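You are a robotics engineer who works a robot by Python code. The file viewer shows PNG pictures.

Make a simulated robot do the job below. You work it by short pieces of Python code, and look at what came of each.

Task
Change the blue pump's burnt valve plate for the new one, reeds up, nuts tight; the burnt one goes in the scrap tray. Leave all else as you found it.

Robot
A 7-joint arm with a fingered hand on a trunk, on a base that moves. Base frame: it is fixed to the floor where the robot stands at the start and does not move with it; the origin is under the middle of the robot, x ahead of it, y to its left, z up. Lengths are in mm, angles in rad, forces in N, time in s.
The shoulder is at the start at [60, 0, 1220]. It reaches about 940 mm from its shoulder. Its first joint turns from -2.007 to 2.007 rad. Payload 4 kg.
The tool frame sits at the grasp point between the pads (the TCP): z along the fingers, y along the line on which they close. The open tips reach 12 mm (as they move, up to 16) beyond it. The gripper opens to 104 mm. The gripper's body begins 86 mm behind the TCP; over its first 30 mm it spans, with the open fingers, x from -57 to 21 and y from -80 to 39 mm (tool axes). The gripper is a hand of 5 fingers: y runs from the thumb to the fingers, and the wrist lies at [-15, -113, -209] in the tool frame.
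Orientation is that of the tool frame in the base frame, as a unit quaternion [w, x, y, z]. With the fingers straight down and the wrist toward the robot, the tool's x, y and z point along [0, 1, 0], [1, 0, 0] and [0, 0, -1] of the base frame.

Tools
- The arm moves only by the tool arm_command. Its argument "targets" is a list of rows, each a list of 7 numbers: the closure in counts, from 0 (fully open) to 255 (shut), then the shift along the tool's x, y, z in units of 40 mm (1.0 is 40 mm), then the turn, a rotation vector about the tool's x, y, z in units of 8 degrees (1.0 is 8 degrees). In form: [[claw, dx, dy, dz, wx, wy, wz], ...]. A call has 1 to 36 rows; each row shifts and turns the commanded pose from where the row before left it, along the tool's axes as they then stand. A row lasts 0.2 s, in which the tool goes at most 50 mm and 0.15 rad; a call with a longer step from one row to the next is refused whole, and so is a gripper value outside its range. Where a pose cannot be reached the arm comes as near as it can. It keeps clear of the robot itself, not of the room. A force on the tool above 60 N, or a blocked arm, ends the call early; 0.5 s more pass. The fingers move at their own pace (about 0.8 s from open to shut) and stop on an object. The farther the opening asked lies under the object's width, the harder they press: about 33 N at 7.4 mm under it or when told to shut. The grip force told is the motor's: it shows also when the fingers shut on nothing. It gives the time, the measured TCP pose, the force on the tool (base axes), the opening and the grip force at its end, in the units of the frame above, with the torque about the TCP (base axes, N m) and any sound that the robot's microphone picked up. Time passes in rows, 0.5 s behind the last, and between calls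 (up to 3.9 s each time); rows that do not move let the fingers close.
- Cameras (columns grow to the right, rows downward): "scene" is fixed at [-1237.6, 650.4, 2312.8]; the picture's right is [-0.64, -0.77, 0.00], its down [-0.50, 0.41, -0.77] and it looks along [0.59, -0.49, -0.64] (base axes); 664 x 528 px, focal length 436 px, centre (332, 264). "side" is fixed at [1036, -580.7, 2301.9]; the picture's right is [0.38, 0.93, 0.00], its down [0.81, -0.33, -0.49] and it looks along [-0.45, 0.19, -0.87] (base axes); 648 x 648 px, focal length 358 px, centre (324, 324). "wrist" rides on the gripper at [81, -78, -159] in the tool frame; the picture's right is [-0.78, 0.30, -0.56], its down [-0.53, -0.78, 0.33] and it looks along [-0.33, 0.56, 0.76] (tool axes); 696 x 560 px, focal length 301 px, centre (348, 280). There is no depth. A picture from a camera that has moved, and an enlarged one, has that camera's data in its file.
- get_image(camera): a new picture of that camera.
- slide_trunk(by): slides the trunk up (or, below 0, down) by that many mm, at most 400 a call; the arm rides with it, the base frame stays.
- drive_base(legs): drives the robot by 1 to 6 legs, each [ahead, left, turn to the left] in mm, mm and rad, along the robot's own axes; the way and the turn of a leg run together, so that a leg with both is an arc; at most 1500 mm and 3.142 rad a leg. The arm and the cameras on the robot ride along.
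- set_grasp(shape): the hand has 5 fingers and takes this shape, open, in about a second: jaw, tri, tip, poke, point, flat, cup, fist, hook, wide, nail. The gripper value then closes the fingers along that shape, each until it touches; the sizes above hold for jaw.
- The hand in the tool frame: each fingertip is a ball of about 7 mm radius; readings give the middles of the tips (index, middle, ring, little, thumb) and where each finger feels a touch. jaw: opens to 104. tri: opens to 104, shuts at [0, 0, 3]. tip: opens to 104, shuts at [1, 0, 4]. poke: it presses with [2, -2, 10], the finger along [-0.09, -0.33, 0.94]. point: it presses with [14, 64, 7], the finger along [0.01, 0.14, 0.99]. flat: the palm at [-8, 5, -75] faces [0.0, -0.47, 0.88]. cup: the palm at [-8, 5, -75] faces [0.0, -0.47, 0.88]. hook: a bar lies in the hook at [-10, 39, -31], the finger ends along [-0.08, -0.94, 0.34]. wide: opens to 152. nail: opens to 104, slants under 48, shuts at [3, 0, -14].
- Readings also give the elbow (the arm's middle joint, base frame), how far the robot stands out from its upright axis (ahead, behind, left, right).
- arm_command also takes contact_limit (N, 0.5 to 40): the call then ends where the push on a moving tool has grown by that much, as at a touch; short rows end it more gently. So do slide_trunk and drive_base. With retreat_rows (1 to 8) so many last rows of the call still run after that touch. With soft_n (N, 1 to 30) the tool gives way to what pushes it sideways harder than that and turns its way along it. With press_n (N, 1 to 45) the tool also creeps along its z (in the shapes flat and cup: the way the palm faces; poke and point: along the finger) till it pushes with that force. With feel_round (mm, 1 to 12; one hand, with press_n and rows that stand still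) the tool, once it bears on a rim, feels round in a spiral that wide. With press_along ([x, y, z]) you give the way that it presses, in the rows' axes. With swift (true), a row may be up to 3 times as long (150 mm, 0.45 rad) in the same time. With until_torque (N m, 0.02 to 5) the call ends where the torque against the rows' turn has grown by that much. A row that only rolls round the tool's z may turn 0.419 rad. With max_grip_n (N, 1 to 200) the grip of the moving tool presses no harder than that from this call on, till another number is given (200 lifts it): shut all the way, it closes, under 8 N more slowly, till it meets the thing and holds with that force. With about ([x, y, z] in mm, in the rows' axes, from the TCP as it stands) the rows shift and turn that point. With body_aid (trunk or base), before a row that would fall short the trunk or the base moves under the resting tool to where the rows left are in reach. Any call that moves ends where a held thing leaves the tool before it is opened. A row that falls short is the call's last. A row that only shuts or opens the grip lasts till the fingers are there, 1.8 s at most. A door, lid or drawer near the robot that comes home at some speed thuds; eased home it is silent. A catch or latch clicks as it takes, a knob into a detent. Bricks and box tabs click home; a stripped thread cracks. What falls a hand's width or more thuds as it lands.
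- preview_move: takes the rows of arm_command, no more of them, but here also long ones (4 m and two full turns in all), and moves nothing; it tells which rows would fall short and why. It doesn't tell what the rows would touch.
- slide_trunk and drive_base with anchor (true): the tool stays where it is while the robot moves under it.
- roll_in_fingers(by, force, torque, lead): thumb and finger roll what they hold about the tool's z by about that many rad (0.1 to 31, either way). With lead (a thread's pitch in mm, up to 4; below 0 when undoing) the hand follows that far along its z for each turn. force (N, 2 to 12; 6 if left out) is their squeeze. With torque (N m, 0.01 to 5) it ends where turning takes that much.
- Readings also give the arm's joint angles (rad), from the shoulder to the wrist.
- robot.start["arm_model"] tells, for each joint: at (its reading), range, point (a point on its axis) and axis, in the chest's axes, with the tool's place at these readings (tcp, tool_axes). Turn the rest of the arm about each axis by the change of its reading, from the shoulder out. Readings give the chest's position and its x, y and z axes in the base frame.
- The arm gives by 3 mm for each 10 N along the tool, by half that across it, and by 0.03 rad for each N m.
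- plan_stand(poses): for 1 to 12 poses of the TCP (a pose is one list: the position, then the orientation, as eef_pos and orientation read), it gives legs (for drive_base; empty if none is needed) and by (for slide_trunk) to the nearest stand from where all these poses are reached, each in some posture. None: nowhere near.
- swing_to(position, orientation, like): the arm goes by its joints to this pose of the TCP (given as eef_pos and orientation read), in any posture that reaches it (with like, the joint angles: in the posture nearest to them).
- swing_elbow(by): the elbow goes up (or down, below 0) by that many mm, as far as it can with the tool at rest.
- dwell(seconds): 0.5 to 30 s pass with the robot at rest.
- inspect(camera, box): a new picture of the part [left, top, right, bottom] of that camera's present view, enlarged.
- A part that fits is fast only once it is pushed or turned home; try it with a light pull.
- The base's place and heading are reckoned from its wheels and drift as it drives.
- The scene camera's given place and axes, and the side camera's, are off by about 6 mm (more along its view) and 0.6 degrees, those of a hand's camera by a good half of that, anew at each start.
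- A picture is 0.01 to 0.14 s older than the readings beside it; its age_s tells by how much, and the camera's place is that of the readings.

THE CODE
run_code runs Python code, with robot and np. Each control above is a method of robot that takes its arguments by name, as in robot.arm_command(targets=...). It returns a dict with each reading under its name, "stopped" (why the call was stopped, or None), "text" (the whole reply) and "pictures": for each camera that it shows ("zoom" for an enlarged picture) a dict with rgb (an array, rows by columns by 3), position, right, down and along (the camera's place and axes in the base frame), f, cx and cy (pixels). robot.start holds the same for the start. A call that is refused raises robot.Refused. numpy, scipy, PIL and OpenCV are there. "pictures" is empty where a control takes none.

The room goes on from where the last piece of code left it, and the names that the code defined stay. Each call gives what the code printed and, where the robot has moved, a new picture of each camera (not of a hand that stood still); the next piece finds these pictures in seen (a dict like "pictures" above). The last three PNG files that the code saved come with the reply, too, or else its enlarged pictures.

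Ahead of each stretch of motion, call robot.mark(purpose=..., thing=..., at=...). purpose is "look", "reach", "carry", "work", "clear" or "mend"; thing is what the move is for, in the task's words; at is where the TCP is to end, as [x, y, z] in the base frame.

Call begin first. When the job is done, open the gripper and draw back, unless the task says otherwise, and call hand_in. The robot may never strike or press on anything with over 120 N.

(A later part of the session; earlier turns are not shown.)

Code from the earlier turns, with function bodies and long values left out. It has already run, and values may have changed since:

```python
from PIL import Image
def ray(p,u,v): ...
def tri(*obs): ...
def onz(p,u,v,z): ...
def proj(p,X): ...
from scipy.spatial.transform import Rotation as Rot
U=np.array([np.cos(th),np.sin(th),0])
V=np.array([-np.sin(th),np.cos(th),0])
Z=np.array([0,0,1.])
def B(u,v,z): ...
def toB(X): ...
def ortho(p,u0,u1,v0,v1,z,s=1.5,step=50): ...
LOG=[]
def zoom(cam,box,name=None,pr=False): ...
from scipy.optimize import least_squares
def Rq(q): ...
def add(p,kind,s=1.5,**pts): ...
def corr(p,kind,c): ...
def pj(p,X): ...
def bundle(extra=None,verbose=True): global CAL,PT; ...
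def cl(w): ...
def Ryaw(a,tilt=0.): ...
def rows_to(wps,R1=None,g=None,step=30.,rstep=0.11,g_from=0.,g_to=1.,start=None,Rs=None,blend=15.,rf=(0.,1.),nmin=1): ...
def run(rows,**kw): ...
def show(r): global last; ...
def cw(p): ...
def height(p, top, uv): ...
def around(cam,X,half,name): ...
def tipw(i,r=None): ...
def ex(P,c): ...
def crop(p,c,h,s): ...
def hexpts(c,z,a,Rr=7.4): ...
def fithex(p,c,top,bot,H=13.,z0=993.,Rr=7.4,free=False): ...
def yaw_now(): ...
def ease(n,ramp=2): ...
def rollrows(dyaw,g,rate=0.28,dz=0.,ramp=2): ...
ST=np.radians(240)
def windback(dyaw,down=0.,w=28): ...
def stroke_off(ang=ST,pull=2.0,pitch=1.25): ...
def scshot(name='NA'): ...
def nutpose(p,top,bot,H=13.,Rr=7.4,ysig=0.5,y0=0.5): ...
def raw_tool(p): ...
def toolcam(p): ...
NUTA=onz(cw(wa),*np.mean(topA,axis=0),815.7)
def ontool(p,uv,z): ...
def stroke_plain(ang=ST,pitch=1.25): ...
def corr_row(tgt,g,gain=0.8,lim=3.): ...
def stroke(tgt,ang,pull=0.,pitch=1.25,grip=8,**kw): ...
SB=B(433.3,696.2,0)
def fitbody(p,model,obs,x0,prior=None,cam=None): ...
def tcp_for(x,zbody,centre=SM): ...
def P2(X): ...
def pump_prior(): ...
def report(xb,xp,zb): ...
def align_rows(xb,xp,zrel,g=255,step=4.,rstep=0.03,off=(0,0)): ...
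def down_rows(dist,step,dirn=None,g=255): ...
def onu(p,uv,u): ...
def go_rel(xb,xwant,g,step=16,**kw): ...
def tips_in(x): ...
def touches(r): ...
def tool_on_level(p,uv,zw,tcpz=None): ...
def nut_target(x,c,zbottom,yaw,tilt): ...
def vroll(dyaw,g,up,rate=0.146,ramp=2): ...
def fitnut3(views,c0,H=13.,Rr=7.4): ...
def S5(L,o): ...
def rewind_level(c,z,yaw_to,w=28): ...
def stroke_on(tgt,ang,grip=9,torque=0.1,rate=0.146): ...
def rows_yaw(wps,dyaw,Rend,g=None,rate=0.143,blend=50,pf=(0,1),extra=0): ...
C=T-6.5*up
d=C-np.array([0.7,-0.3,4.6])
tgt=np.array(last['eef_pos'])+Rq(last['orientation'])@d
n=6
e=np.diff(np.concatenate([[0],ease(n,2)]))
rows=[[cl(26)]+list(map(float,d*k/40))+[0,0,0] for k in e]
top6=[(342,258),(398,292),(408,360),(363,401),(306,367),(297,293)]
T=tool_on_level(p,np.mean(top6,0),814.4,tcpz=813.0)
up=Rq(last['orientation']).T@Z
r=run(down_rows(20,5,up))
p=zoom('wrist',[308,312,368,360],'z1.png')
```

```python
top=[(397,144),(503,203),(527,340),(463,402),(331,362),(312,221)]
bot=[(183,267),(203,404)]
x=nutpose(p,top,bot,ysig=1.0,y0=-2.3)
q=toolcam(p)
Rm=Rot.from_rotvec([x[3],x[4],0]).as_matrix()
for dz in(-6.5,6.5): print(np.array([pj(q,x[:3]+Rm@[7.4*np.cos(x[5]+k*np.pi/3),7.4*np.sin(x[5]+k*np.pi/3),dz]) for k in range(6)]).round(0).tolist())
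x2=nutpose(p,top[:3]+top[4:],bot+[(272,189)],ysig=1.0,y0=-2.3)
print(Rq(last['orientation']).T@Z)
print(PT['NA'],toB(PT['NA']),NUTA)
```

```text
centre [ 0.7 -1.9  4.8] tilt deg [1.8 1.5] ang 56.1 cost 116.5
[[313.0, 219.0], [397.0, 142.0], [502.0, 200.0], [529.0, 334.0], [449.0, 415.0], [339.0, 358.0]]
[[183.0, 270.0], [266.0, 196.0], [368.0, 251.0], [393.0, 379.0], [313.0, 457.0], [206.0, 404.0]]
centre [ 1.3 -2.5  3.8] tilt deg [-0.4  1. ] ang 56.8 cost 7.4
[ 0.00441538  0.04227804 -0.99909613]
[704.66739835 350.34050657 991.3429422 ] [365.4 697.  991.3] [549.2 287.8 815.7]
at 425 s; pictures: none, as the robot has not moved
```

```python
def yw(q):
    y=Rq(q)[:,1];return np.degrees(np.arctan2(-(y@U),y@V))
for l in LOG[-22:]:
    print(l['clock'],toB(l['eef_pos']),round(yw(l['orientation']),1),l['width'],l['stopped'],l['ft_torque'],l.get('joint angles',None) or [s for s in l['text'].split('\n') if s.startswith('joint angles')],[s[-18:] for s in l['text'].split('\n') if s.startswith('joints allow')])
print(np.degrees(ST),SB)
```

```text
329.5 [317.5 552.1 849.4] 2.5 91.8 None [0.03, 0.01, -0.01] [0.792, 1.539, 0.871, 2.253, 0.286, -1.154, -1.216] []
335.9 [316.6 554.3 813.2] 2.5 25.5 None [0.01, -0.02, 0.01] [0.782, 1.634, 0.799, 2.175, 0.187, -1.141, -1.197] ['f: [0.698, -4.363]']
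337.1 [317.1 553.  813.5] 2.6 17.4 None [0.0, 0.01, 0.0] [0.782, 1.634, 0.799, 2.178, 0.185, -1.145, -1.196] ['f: [0.698, -4.363]']
338.2 [318.  552.6 831.9] 2.6 12.7 None [0.04, 0.03, -0.02] [0.785, 1.585, 0.827, 2.218, 0.23, -1.147, -1.199] ['f: [0.873, -4.363]']
344.1 [ 432.7  697.2 1009.6] 150.2 12.0 None [-0.02, -0.01, 0.03] [0.433, 1.285, 0.78, 0.82, -0.354, 1.84, -2.505] ['f: [5.934, -0.698]']
346.0 [ 433.6  693.6 1003.7] 150.2 12.1 stopped in row 7: the force on the tool changed by as much as was asked; the commanded pose now lies on the row's line, as far along as the tool got [0.0, 0.01, 0.0] [0.426, 1.279, 0.764, 0.843, -0.374, 1.815, -2.487] ['f: [5.934, -0.698]']
348.8 [432.2 696.4 995.2] 150.2 11.7 stopped in row 11: the force on the tool changed by as much as was asked; the commanded pose now lies on the row's line, as far along as the tool got [0.0, 0.0, 0.02] [0.421, 1.293, 0.759, 0.836, -0.377, 1.806, -2.491] ['f: [5.934, -0.698]']
355.5 [434.5 695.4 993.7] -90.0 11.4 None [0.0, 0.01, 0.02] [0.042, 0.862, 0.286, 1.553, 2.098, -1.155, -0.756] ['f: [4.538, -5.061]']
360.8 [432.  696.4 990.5] 149.8 31.4 None [-0.02, -0.03, -0.03] [0.354, 1.19, 0.504, 0.918, -0.173, 1.682, -2.601] ['f: [6.283, -0.698]']
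368.8 [434.  696.2 991.8] -90.1 8.8 None [-0.03, -0.02, 0.03] [0.019, 0.855, 0.225, 1.531, 2.201, -1.115, -0.848] ['f: [4.538, -4.887]']
374.2 [433.6 696.8 992.8] 149.7 29.7 None [0.0, 0.02, 0.02] [0.375, 1.201, 0.553, 0.916, -0.211, 1.689, -2.578] ['f: [6.283, -0.698]']
382.1 [434.4 694.4 991.4] -90.3 7.3 None [0.0, -0.05, 0.0] [-0.03, 0.85, 0.154, 1.531, 2.253, -1.084, -0.873] ['f: [4.538, -4.887]']
387.1 [433.9 696.4 991.6] 149.8 28.9 None [0.0, 0.0, 0.03] [0.4, 1.216, 0.614, 0.916, -0.26, 1.696, -2.553] ['f: [2.967, -0.698]']
395.0 [434.8 696.  988.6] -90.1 9.2 None [-0.01, -0.02, 0.03] [-0.106, 0.846, 0.045, 1.531, 2.327, -1.042, -0.911] ['f: [4.538, -4.887]']
402.5 [434.4 696.  988.6] 133.6 8.2 None [-0.02, 0.03, 0.04] [0.599, 1.323, 1.002, 0.988, 2.653, -1.625, 0.963] ['f: [2.094, -4.189]']
408.1 [434.7 696.5 988.5] 71.1 8.2 stopped in row 19: the torque grew by the amount asked; the commanded pose is now the measured one [0.04, 0.02, 0.15] [0.997, 1.34, 1.243, 1.47, 2.454, -0.918, 2.002] ['f: [1.047, -5.411]']
409.5 [426.8 696.5 989. ] 66.0 3.2 stopped in row 5: the held thing left the tool; the commanded pose is now the measured one [0.02, -0.03, 0.03] [1.002, 1.312, 1.222, 1.517, 2.452, -0.834, 2.094] ['f: [0.873, -5.411]']
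412.0 [ 427.   695.1 1015.7] 66.1 26.6 None [-0.03, 0.01, 0.01] [1.012, 1.269, 1.251, 1.524, 2.473, -0.867, 2.112] ['f: [0.873, -5.585]']
419.9 [275.6 554.5 841.8] -58.4 26.6 None [0.01, 0.0, 0.01] [0.11, 1.361, 0.81, 1.925, 1.272, -1.445, -0.262] ['f: [4.712, -5.411]']
421.6 [276.2 554.1 813.5] -58.4 24.7 None [0.0, 0.07, -0.03] [0.096, 1.438, 0.771, 1.876, 1.216, -1.431, -0.241] ['f: [4.712, -5.411]']
423.5 [276.1 553.8 813. ] -58.4 8.3 None [-0.01, 0.02, 0.03] [0.096, 1.44, 0.771, 1.876, 1.216, -1.431, -0.239] ['f: [4.712, -5.411]']
424.9 [275.6 556.2 832.6] -58.4 7.6 None [0.02, 0.0, 0.04] [0.106, 1.395, 0.796, 1.906, 1.248, -1.443, -0.255] ['f: [4.712, -5.411]']
239.99999999999997 [759.22347756 309.8758479    0.        ]
at 425 s; pictures: none, as the robot has not moved
```

```python
for l in LOG:
    b=toB(l['eef_pos'])
    if abs(b[0]-365)<8 and abs(b[1]-697)<8: print(l['clock'],b,round(yw(l['orientation']),1),l['width'],[s for s in l['text'].split('\n') if s.startswith('joint angles')])
SA=B(365.4,697.0,0)
xn=np.array([1.0,-2.2,4.3,np.radians(1.5),np.radians(1.0),0])
tgt,Rt=nut_target(xn,SA,997,np.radians(150),np.radians(-1.5))
print(toB(tgt))
rows=rows_yaw([B(278,560,940),B(335,650,1028),tgt+Z*12,tgt],np.radians(150)-yaw_now(),Rt,g=255,extra=3)
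print(len(rows),np.abs(np.array(rows)[:,1:4]).max()*40)
print(robot.preview_move(targets=rows)['text'][:600])
P=np.array(last['eef_pos']);Rr_=Rq(last['orientation'])
for rw in rows:
    P=P+Rr_@np.array(rw[1:4])*40;Rr_=Rr_@Rot.from_rotvec(np.array(rw[4:])*np.radians(8)).as_matrix()
    y=Rr_[:,1];print(toB(P),round(np.degrees(np.arctan2(-(y@U),y@V))),end=' | ')
```

```text
6.0 [ 364.6  694.9 1025.9] 0.2 30.4 ['joint angles: [-0.031, 0.572, -0.016, 1.916, 0.717, 0.009, -0.703]']
8.9 [367.7 696.9 990.3] -30.0 30.6 ['joint angles: [-0.826, 0.911, -0.878, 1.873, 1.058, 0.195, -0.141]']
11.0 [366.5 696.7 990.1] -30.0 8.5 ['joint angles: [-0.831, 0.911, -0.881, 1.874, 1.056, 0.195, -0.138]']
38.2 [367.6 697.2 993.4] 149.6 11.2 ['joint angles: [0.403, 1.293, 0.916, 0.944, -0.456, 1.695, -2.327]']
38.8 [366.7 699.  992.6] 149.6 9.9 ['joint angles: [0.401, 1.297, 0.915, 0.944, -0.456, 1.693, -2.327]']
95.1 [ 367.7  696.9 1001.7] -0.9 0.7 ['joint angles: [0.003, 0.628, 0.028, 1.92, 0.478, -0.065, -0.466]']
100.5 [364.7 697.3 992.1] -112.4 24.3 ['joint angles: [-0.867, 1.478, -1.398, 1.274, 0.777, 1.463, 1.648]']
108.7 [364.5 696.8 993.7] 127.7 7.2 ['joint angles: [0.518, 1.26, 0.937, 1.077, -0.351, 1.473, -2.039]']
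110.1 [364.8 698.1 993.3] 127.7 7.1 ['joint angles: [0.52, 1.257, 0.937, 1.079, -0.349, 1.473, -2.039]']
114.8 [363.4 696.6 991.5] -112.3 27.7 ['joint angles: [-0.873, 1.484, -1.401, 1.281, 0.789, 1.456, 1.644]']
123.2 [365.9 697.8 993.4] 128.0 8.9 ['joint angles: [0.517, 1.25, 0.92, 1.079, -0.332, 1.47, -2.056]']
125.1 [ 363.6  697.3 1010. ] 128.0 9.8 ['joint angles: [0.517, 1.223, 0.93, 1.077, -0.319, 1.492, -2.044]']
[ 363.4  695.7 1007.9]
31 11.057577330177661
every row is in reach
fingertips at the last pose, as now bent (base frame): [[694.0, 344.0, 1005.0], [703.0, 359.0, 1067.0], [698.0, 375.0, 1073.0], [694.0, 386.0, 1078.0], [715.0, 355.0, 1005.0]]
[275.7 556.3 837. ] -56 | [275.9 556.5 842.5] -50 | [276.  556.8 849. ] -42 | [276.2 557.  856.4] -34 | [276.3 557.3 864.6] -26 | [276.5 557.6 873.6] -18 | [276.8 558.  883.3] -10 | [277.1 558.5 893.5] -2 | [277.7 559.5 904.3] 6 | [278.9 561.4 915.4] 14 | [280.8 564.5 926.5] 22 | [283.5 568.7 937.5] 30 | [286.9 574.1 948. ] 38 | [291.  580.5 957.9] 46 | [295.7 587.9 966.9] 54 | [300.8 596.  975.2] 62 | [306.  604.2 983.2] 70 | [311.1 612.3 991.2] 78 | [316.2 620.3 999. ] 86 | [ 321.2  628.2 1006.7] 94 | [ 326.1  636.  1013.9] 102 | [ 331.3  644.3 1019.5] 110 | [ 336.8  652.9 1023.1] 118 | [ 342.2  661.5 1024.6] 126 | [ 347.3  669.8 1024.3] 134 | [ 352.   677.3 1023.1] 142 | [ 356.3  684.2 1021.9] 147 | [ 360.1  690.4 1020.8] 150 | [ 362.9  695.  1017.7] 150 | [ 363.4  695.7 1012.3] 150 | [ 363.4  695.7 1007.9] 150 |
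at 425 s; pictures: scene, wrist, side
```

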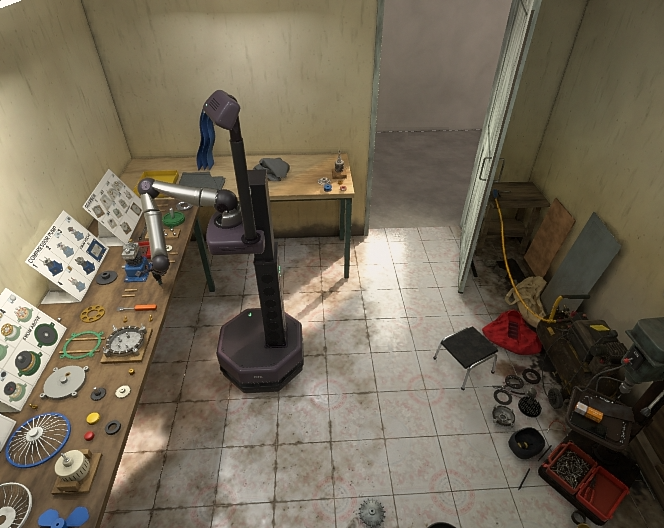

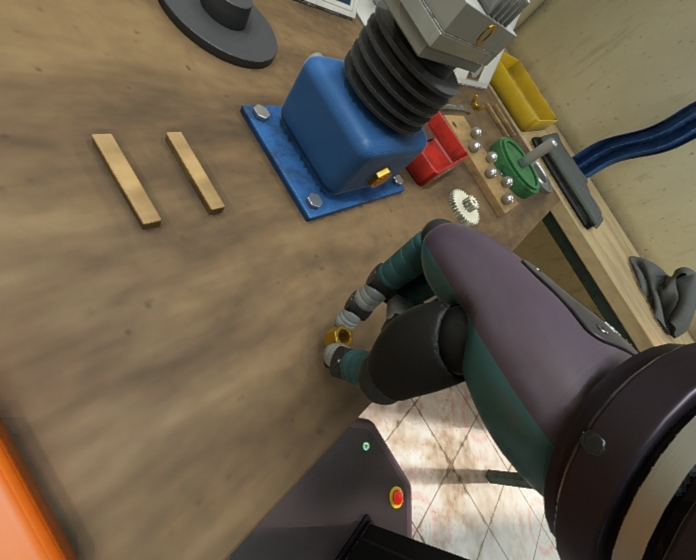

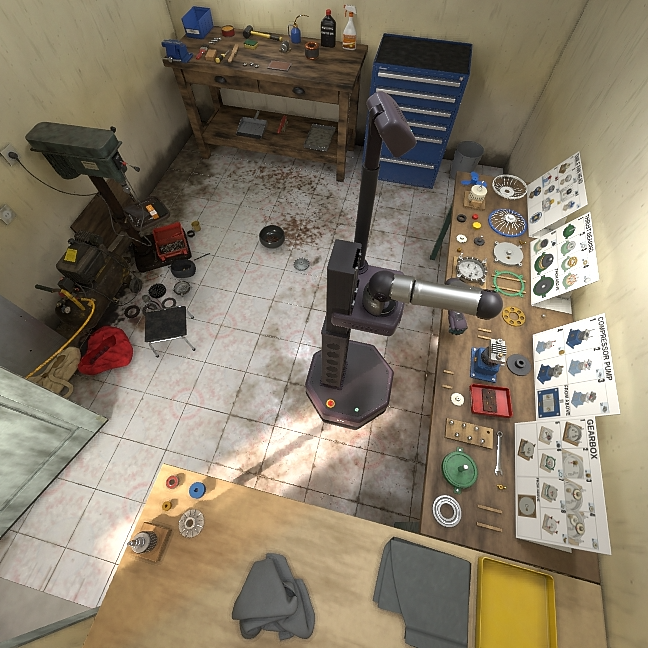

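```python
TIP=B(365.4,697,990.4)
s0=around('side',TIP,14,None);c0=around('scene',TIP,14,None)
robot.mark(purpose='carry',thing='nut for the left stud',at=[float(v) for v in tgt-Z*14])
r=run(rows)
s1=around('side',TIP,14,None);c1=around('scene',TIP,14,None)
w1=zoom('wrist',[300,308,376,369],'z1.png')
def pair(a,b,cam,name,h=100,s=3,dz=5):
    out=[]
    for p_ in(a,b):
        q=corr(p_,cam,CAL);c=np.round(pj(q,TIP+Z*dz));out.append(crop(p_,c,h,s));print(cam,'crop origin',c-h,'tip at',((pj(q,TIP)-(c-h))*s).round(1),p_['rgb'].shape)
    Image.fromarray(np.hstack(out)).save(name)
pair(s0,s1,'side','z2.png',70,5);pair(c0,c1,'scene','z3.png',70,5)
```

```text
t 432.0 stopped None | uvz [ 364.9  695.8 1008.9] rot(uvz deg) [6.0000e-02 1.8200e+00 1.4997e+02] | F [ 0.6 -0.   0.5] T [-0.02, -0.01, -0.01] | w 7.6 g 8.0
    fingertips: [[0.8, 9.3, 4.3], [-7.6, -2.5, -58.2], [-25.4, -4.8, -65.2], [-37.1, -5.2, -69.3], [0.1, -14.0, 3.6]]
    touch: [[1.5, 4.9, 3.7], -, -, -, [1.4, -7.5, 2.9]]
    joints allow a turn about the tool's z of: [5.934, -0.873]
side crop origin [264. 246.] tip at [304.8 392.9] (648, 648, 3)
side crop origin [264. 246.] tip at [304.8 392.9] (648, 648, 3)
scene crop origin [257. 181.] tip at [375.4 415. ] (528, 664, 3)
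scene crop origin [257. 181.] tip at [375.4 415. ] (528, 664, 3)
at 432 s; pictures: scene, wrist, side, z1.png, z2.png, z3.png
```

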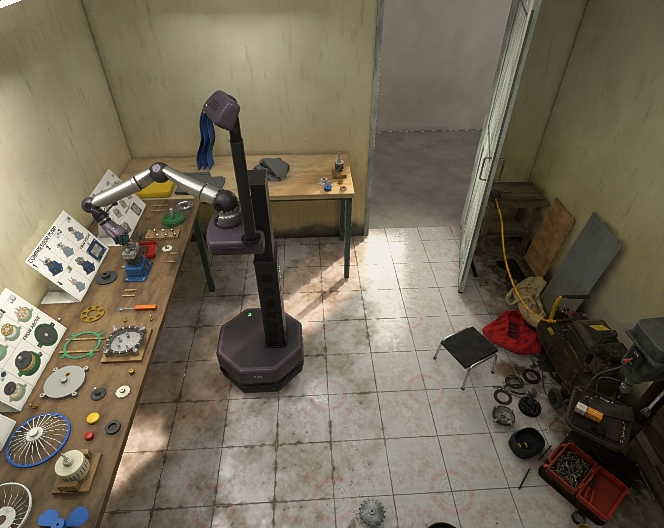

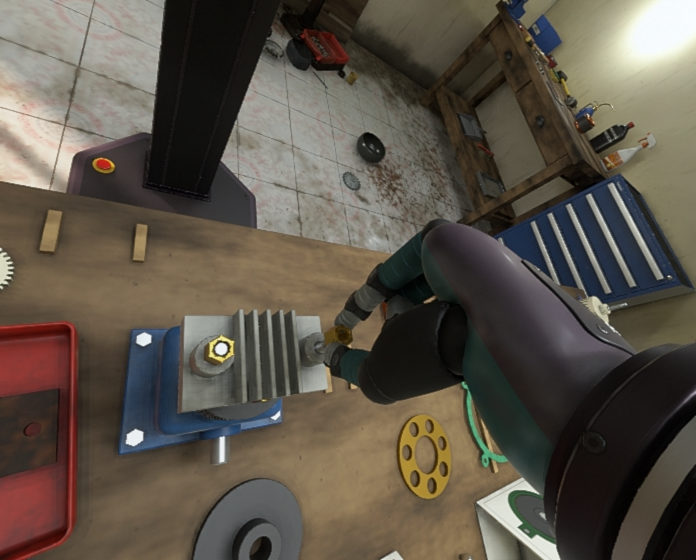

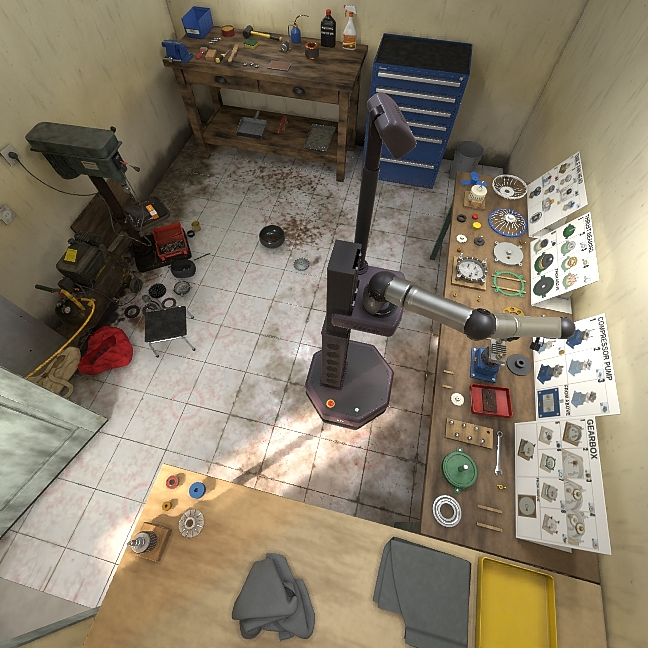

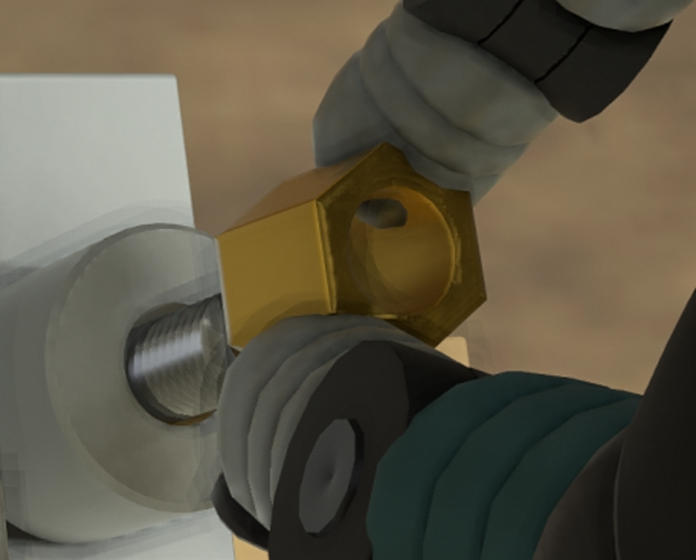

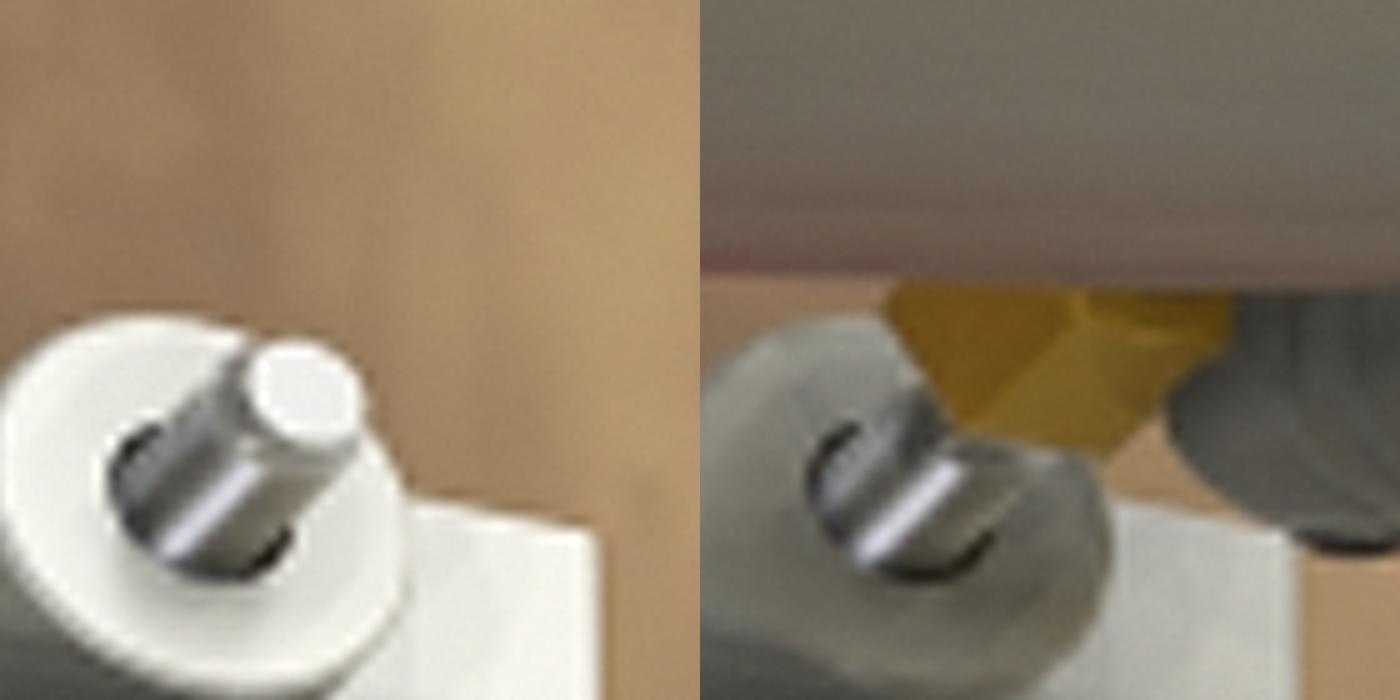

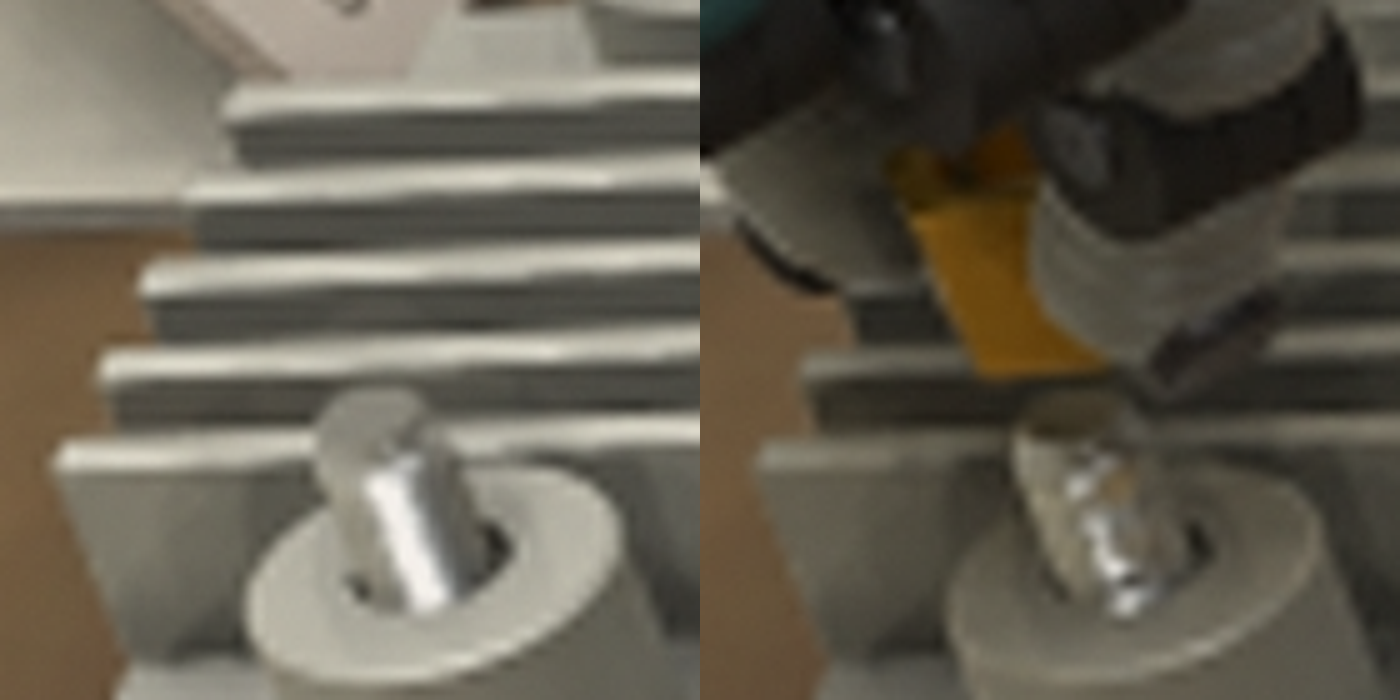

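```python
qs=corr(s1,'side',CAL);qc=corr(c1,'scene',CAL);qw=cw(w1)
f5=lambda o,L:[np.array(o)+np.array(a)/5. for a in L]
# boss circle as seen from each camera
def circfit(q,pts,z):
    P=np.array([toB(onz(q,uv[0],uv[1],z))[:2] if onz.__code__.co_argcount==4 else toB(onz(q,uv,z))[:2] for uv in pts])
    s=least_squares(lambda x:np.linalg.norm(P-x[:2],axis=1)-x[2],[365,697,10]);return s.x.round(2),np.abs(s.fun).max().round(2)
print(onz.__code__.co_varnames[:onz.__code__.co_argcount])
print('wrist boss',circfit(qw,[(160,225),(110,243),(72,285),(48,350),(62,425),(115,487),(190,511)],978.3))
print('wrist hole',circfit(qw,[(165,304),(135,325),(124,360),(135,400),(165,421),(195,424)],978.3))
print('side boss',circfit(qs,f5([264,246],[(150,314),(60,340),(0,420),(20,560),(110,655),(250,692),(375,640),(410,545),(395,475)]),978.3))
print('scene boss',circfit(qc,f5([257,181],[(247,610),(290,668),(370,682),(480,655),(590,585),(622,520),(590,475),(520,465),(290,540)]),978.3))
views=[(qs,0.6,f5([264,246],[(378,325),(530,350)]),f5([264,246],[(185,300),(255,427),(405,460)]),None,False),
       (qc,0.8,f5([257,181],[(215,222),(185,162)]),f5([257,181],[(278,378)]),None,False),
       (qw,2.0,[(386,142),(470,192),(487,298),(334,313),(317,201)],[(217,238),(229,346)],None,True)]
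x3,botp,Rm3=fitnut3(views,[365.4,697,1004])
```

```text
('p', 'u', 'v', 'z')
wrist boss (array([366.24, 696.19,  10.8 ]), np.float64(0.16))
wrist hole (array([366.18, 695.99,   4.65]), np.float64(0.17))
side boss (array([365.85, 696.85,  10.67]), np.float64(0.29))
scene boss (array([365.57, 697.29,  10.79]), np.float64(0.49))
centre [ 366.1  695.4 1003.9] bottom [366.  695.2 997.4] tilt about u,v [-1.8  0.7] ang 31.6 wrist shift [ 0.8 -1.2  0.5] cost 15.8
at 432 s; pictures: none, as the robot has not moved
```

```python
def move_nut(botp,newbot,rv,n=4,g=255):
    P=np.array(last['eef_pos']);Ra=Rq(last['orientation']);dR=Rot.from_rotvec(rv).as_matrix()
    P1=newbot+dR@(P-botp);d=Ra.T@(P1-P);w=Ra.T@np.array(rv)
    e=np.diff(np.concatenate([[0],ease(n,1)]))
    return [[float(g)]+list(map(float,d*k/40))+list(map(float,w*k/np.radians(8))) for k in e]
rows=move_nut(botp,B(365.4,697.0,992.0),np.radians(1.3)*U+np.radians(-0.5)*V)
print(np.round(rows,3))
r=run(rows,contact_limit=2)
s1=around('side',TIP,14,None);c1=around('scene',TIP,14,None)
w1=zoom('wrist',[300,308,376,369],'z1.png')
pair(s0,s1,'side','z2.png',70,5);pair(c0,c1,'scene','z3.png',70,5)
```

```text
[[ 2.55e+02 -6.00e-03 -5.00e-03  2.20e-02  2.90e-02 -5.00e-03  0.00e+00]
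 [ 2.55e+02 -1.20e-02 -9.00e-03  4.50e-02  5.70e-02 -9.00e-03  0.00e+00]
 [ 2.55e+02 -1.20e-02 -9.00e-03  4.50e-02  5.70e-02 -9.00e-03  0.00e+00]
 [ 2.55e+02 -6.00e-03 -5.00e-03  2.20e-02  2.90e-02 -5.00e-03  0.00e+00]]
t 433.2 stopped None | uvz [ 362.9  696.9 1004.8] rot(uvz deg) [  0.25   0.24 149.98] | F [-0.1  1.   0.1] T [-0.03, 0.02, 0.02] | w 7.6 g 7.7
    fingertips: [[0.8, 9.3, 4.3], [-7.6, -2.5, -58.2], [-25.4, -4.8, -65.2], [-37.1, -5.2, -69.3], [0.1, -14.0, 3.6]]
    touch: [[0.8, 5.0, 4.6], -, -, -, [1.0, -8.3, 2.9]]
    joints allow a turn about the tool's z of: [5.934, -0.873]
side crop origin [264. 246.] tip at [304.8 392.9] (648, 648, 3)
side crop origin [264. 246.] tip at [304.8 392.9] (648, 648, 3)
scene crop origin [257. 181.] tip at [375.4 415. ] (528, 664, 3)
scene crop origin [257. 181.] tip at [375.4 415. ] (528, 664, 3)
at 433 s; pictures: scene, wrist, side, z1.png, z2.png, z3.png
```

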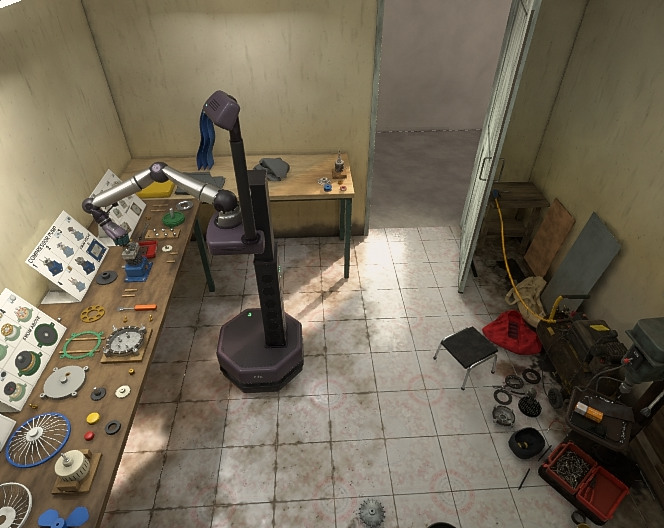

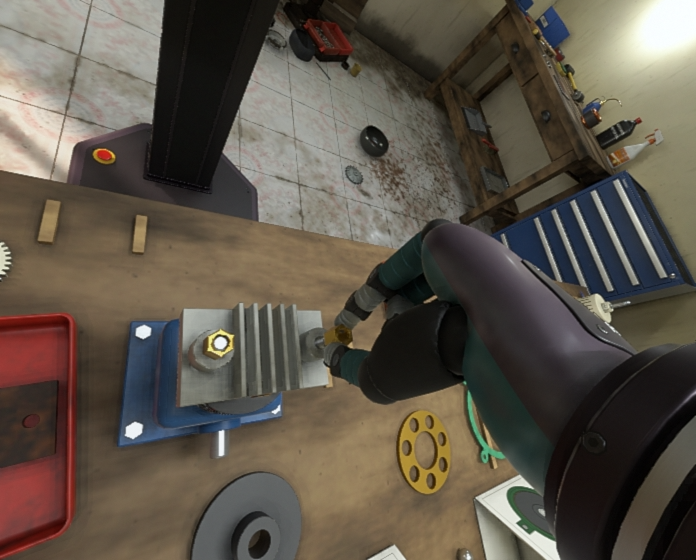

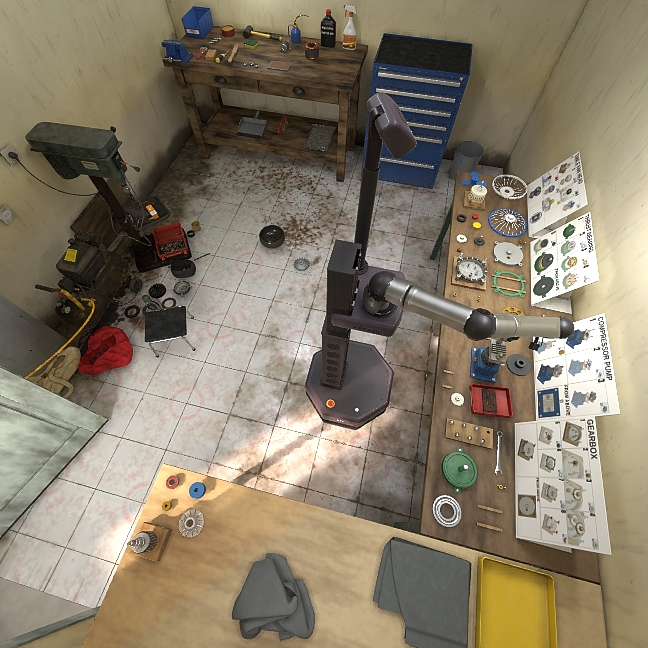

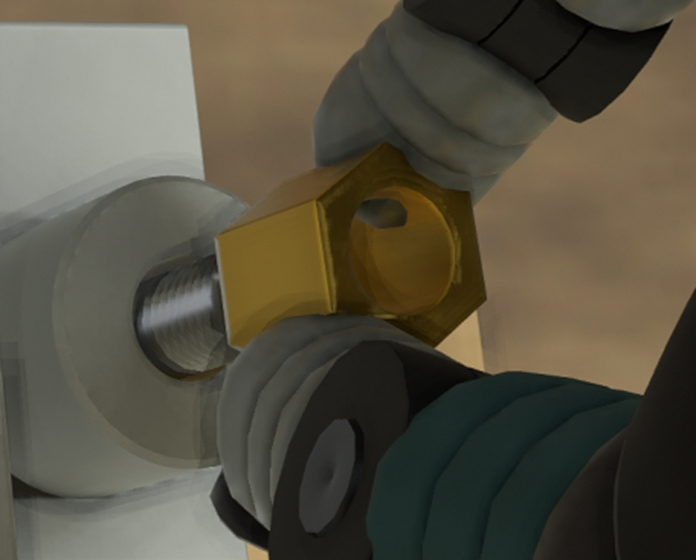

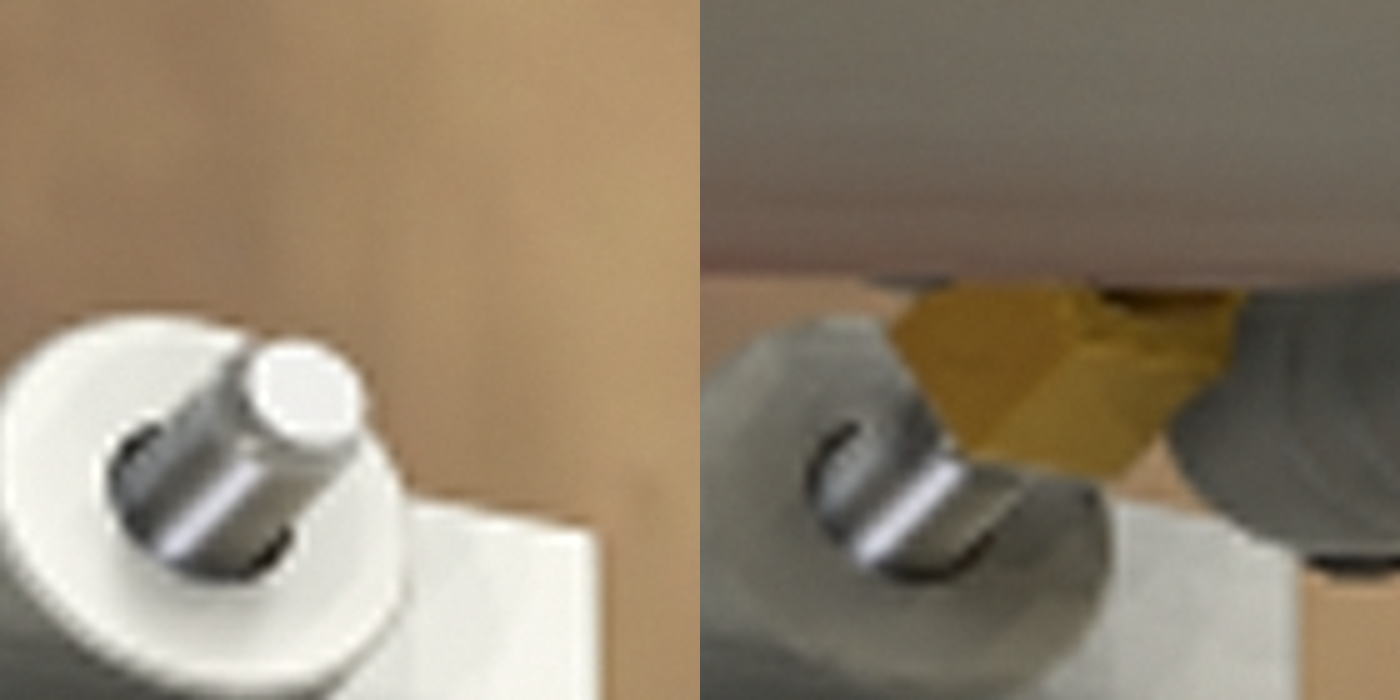

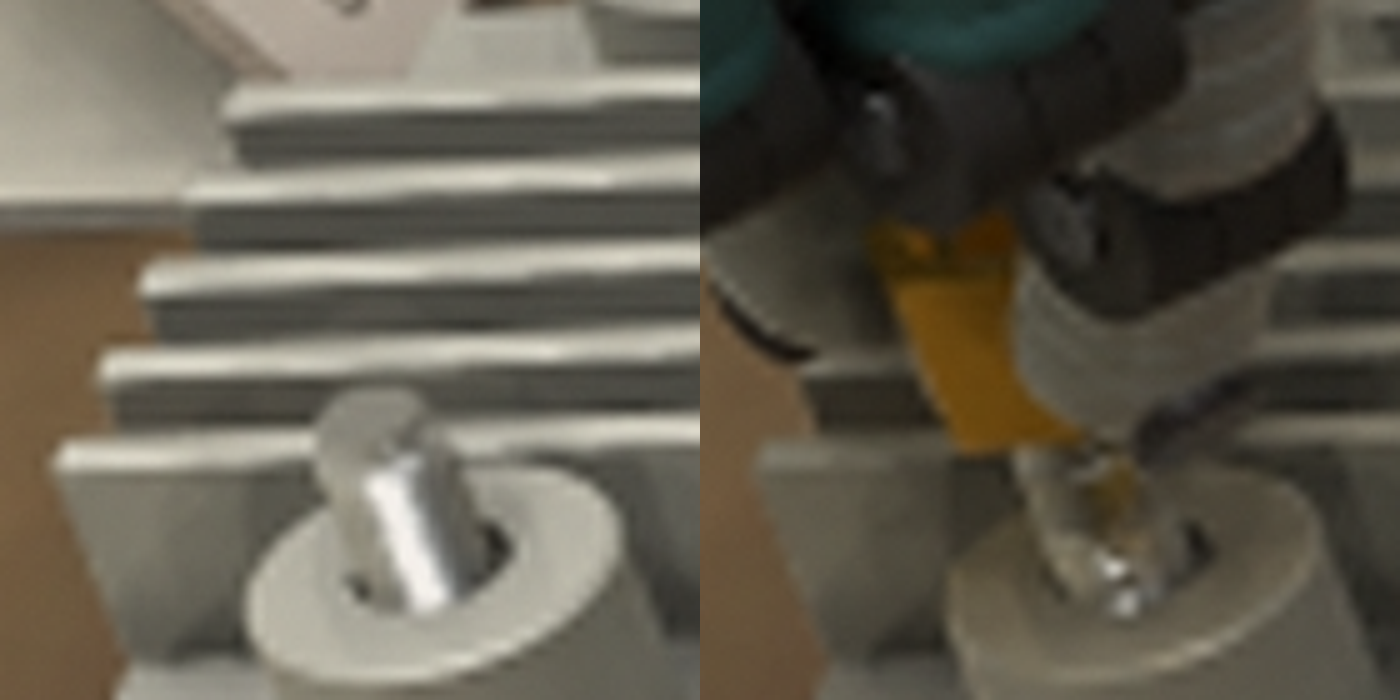

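```python
qs=corr(s1,'side',CAL);qc=corr(c1,'scene',CAL);qw=cw(w1)
print('wrist boss',circfit(qw,[(170,177),(118,193),(78,235),(53,305),(66,380),(118,440),(195,468)],978.3))
print('wrist hole',circfit(qw,[(175,258),(145,280),(134,315),(145,355),(175,378),(205,380)],978.3))
views=[(qs,0.6,f5([264,246],[(380,345),(532,370)]),f5([264,246],[(190,330),(268,457),(418,483)]),None,False),
       (qc,0.8,f5([257,181],[(193,288),(165,230)]),f5([257,181],[(260,453)]),None,False),
       (qw,2.0,[(386,142),(470,192),(487,298),(334,313),(317,201)],[(217,238),(229,346)],None,True)]
x3,botp,Rm3=fitnut3(views,[365.4,697,999])
print('nut centre in tool',(Rq(last['orientation']).T@(B(*x3[:3])-last['eef_pos'])).round(1))
```

```text
wrist boss (array([365.95, 696.08,  10.7 ]), np.float64(0.2))
wrist hole (array([365.55, 696.02,   4.59]), np.float64(0.09))
centre [364.7 697.5 999.6] bottom [364.7 697.5 993.1] tilt about u,v [-0.3 -0.1] ang 31.7 wrist shift [-0.1 -1.3 -0.3] cost 5.3
nut centre in tool [ 1.3 -1.5  5.2]
at 433 s; pictures: none, as the robot has not moved
```

```python
Ra=Rq(last['orientation']);dn=-Ra.T@Z
d=Ra.T@(0.8*U-0.4*V-0.9*Z)
rows=[[255]+list(map(float,d/40))+[0,0,0]]+down_rows(12.1,1.1,dn)
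r=run(rows,contact_limit=2)
s1=around('side',TIP,14,None);c1=around('scene',TIP,14,None)
w1=zoom('wrist',[300,308,376,369],'z1.png')
pair(s0,s1,'side','z2.png',70,5);pair(c0,c1,'scene','z3.png',70,5)
```

```text
t 436.1 stopped stopped in row 12: the force on the tool changed by as much as was asked; the commanded pose now lies on the row's line, as far along as the tool got | uvz [363.9 696.6 992.1] rot(uvz deg) [  0.25   0.24 149.89] | F [ 1.1 -1.5 -0.5] T [0.03, -0.01, -0.01] | w 7.5 g 7.9
    fingertips: [[0.8, 9.3, 4.3], [-7.6, -2.5, -58.2], [-25.4, -4.8, -65.2], [-37.1, -5.2, -69.3], [0.1, -14.0, 3.6]]
    touch: [[0.8, 4.9, 4.2], -, -, -, [1.2, -7.9, 2.8]]
    joints allow a turn about the tool's z of: [5.934, -0.873]
    stopped in row 12: the force on the tool changed by as much as was asked; the commanded pose now lies on the row's line, as far along as the tool got
side crop origin [264. 246.] tip at [304.8 392.9] (648, 648, 3)
side crop origin [264. 246.] tip at [304.8 392.9] (648, 648, 3)
scene crop origin [257. 181.] tip at [375.4 415. ] (528, 664, 3)
scene crop origin [257. 181.] tip at [375.4 415. ] (528, 664, 3)
at 436 s; pictures: scene, wrist, side, z1.png, z2.png, z3.png
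```

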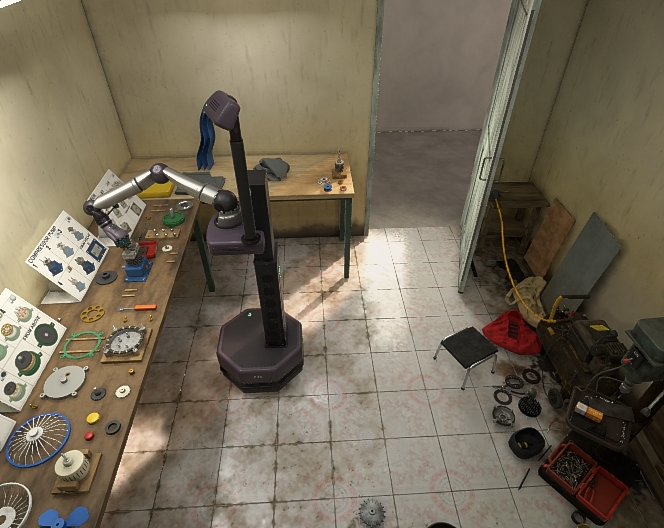

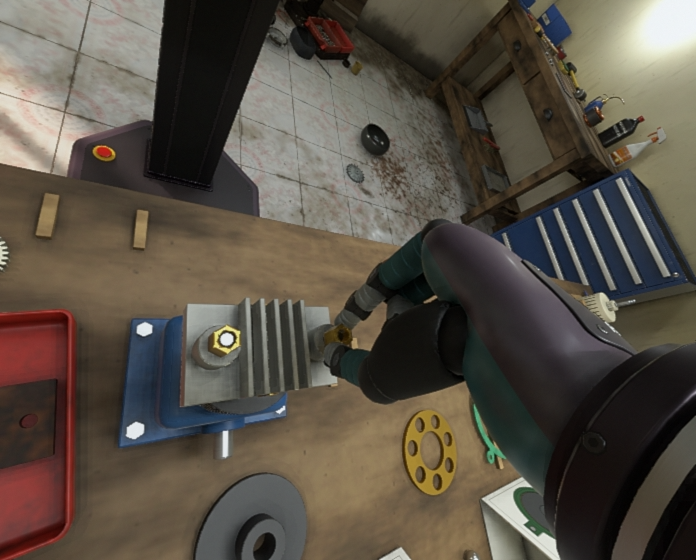

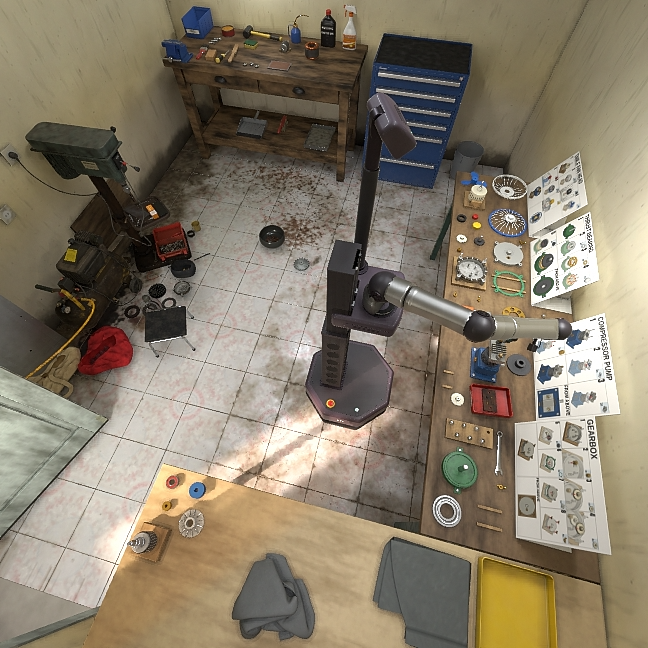

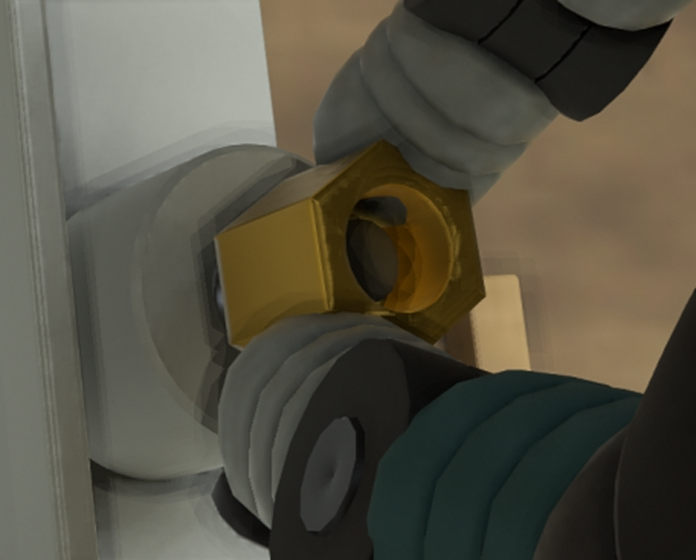

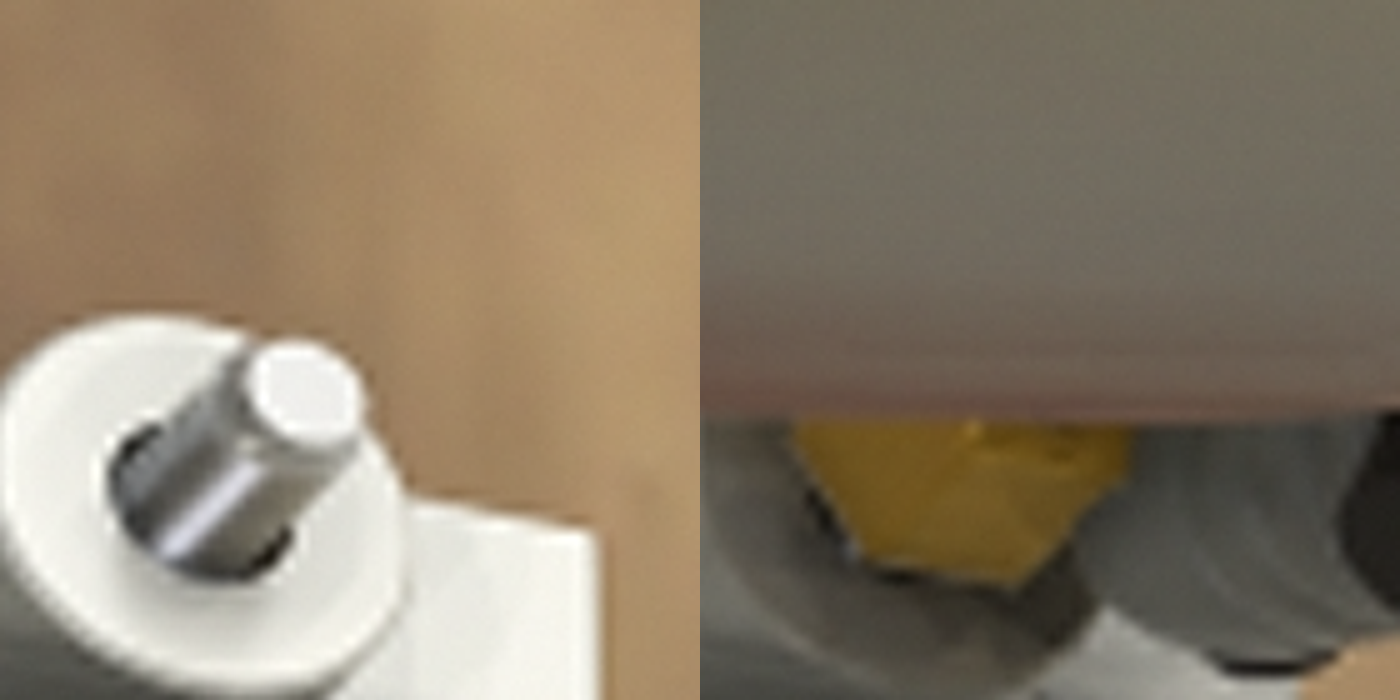

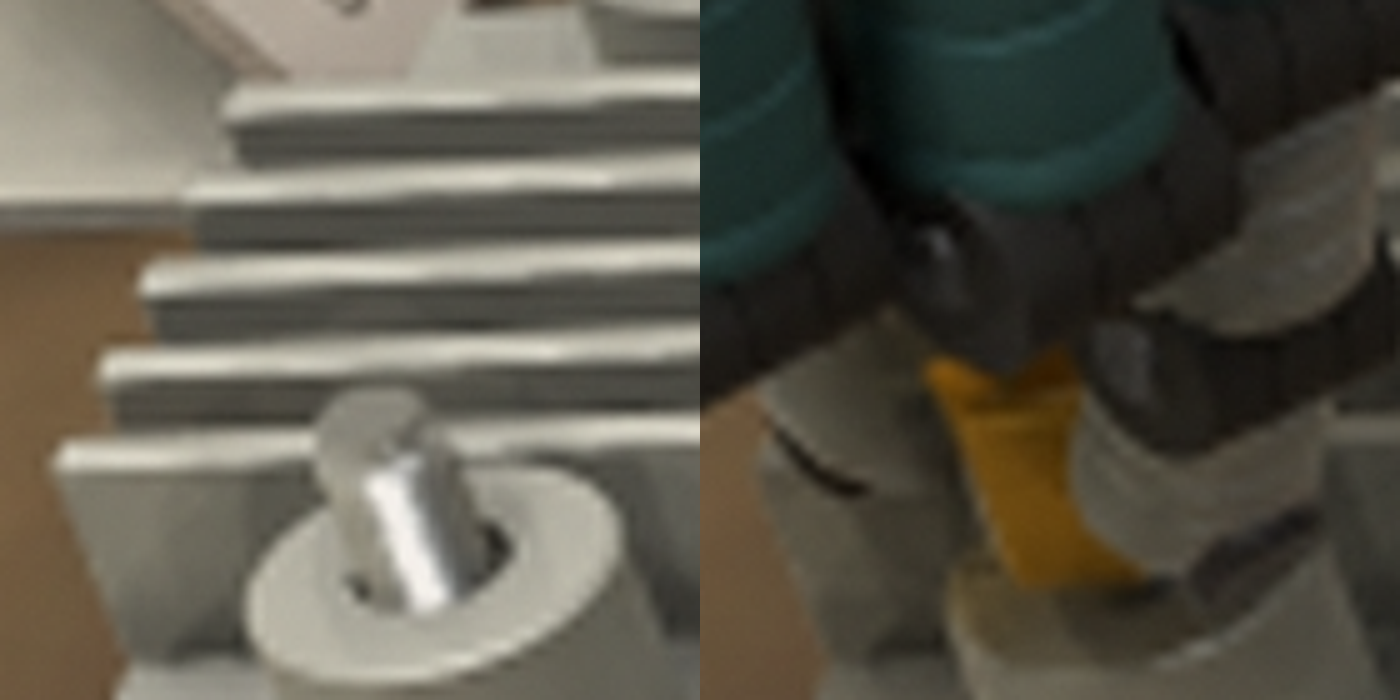

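```python
qs=corr(s1,'side',CAL);qc=corr(c1,'scene',CAL);qw=cw(w1)
views=[(qs,0.7,f5([264,246],[(275,455),(427,480)]),f5([264,246],[(90,440),(162,563),(315,590)]),None,False),
       (qc,0.8,f5([257,181],[(258,425),(225,365)]),f5([257,181],[(320,588)]),None,False),
       (qw,2.0,[(382,140),(469,191),(486,296),(435,343),(333,311),(314,198)],[(217,238),(229,346)],None,True)]
x3,botp,Rm3=fitnut3(views,[365.4,697,989])
Ra=Rq(last['orientation']);up=Ra.T@Z
print('nut centre in tool',(Ra.T@(B(*x3[:3])-last['eef_pos'])).round(1),'up',up.round(4))
xw=nutpose(w1,[(382,140),(469,191),(486,296),(435,343),(333,311),(314,198)],[(217,238),(229,346)],ysig=0.7,y0=-1.8)
rows=vroll(-ST,255,up)
print(len(rows),robot.preview_move(targets=rows)['text'][:200])
```

```text
centre [365.4 697.2 988.4] bottom [365.4 697.3 981.9] tilt about u,v [ 1.1 -0.1] ang 32.3 wrist shift [-0.   0.3 -0.2] cost 56.2
nut centre in tool [ 1.  -1.3  3.7] up [-0.0023  0.0039 -1.    ]
centre [ 1.2 -1.6  4.8] tilt deg [2.5 0.9] ang 57.3 cost 80.0
31 every row is in reach
fingertips at the last pose, as now bent (base frame): [[711.0, 346.0, 989.0], [695.0, 346.0, 1051.0], [684.0, 333.0, 1058.0], [677.0, 324.0, 1063.0], [691.0, 359.0, 990.0]]
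at 436 s; pictures: scene, wrist, side
```

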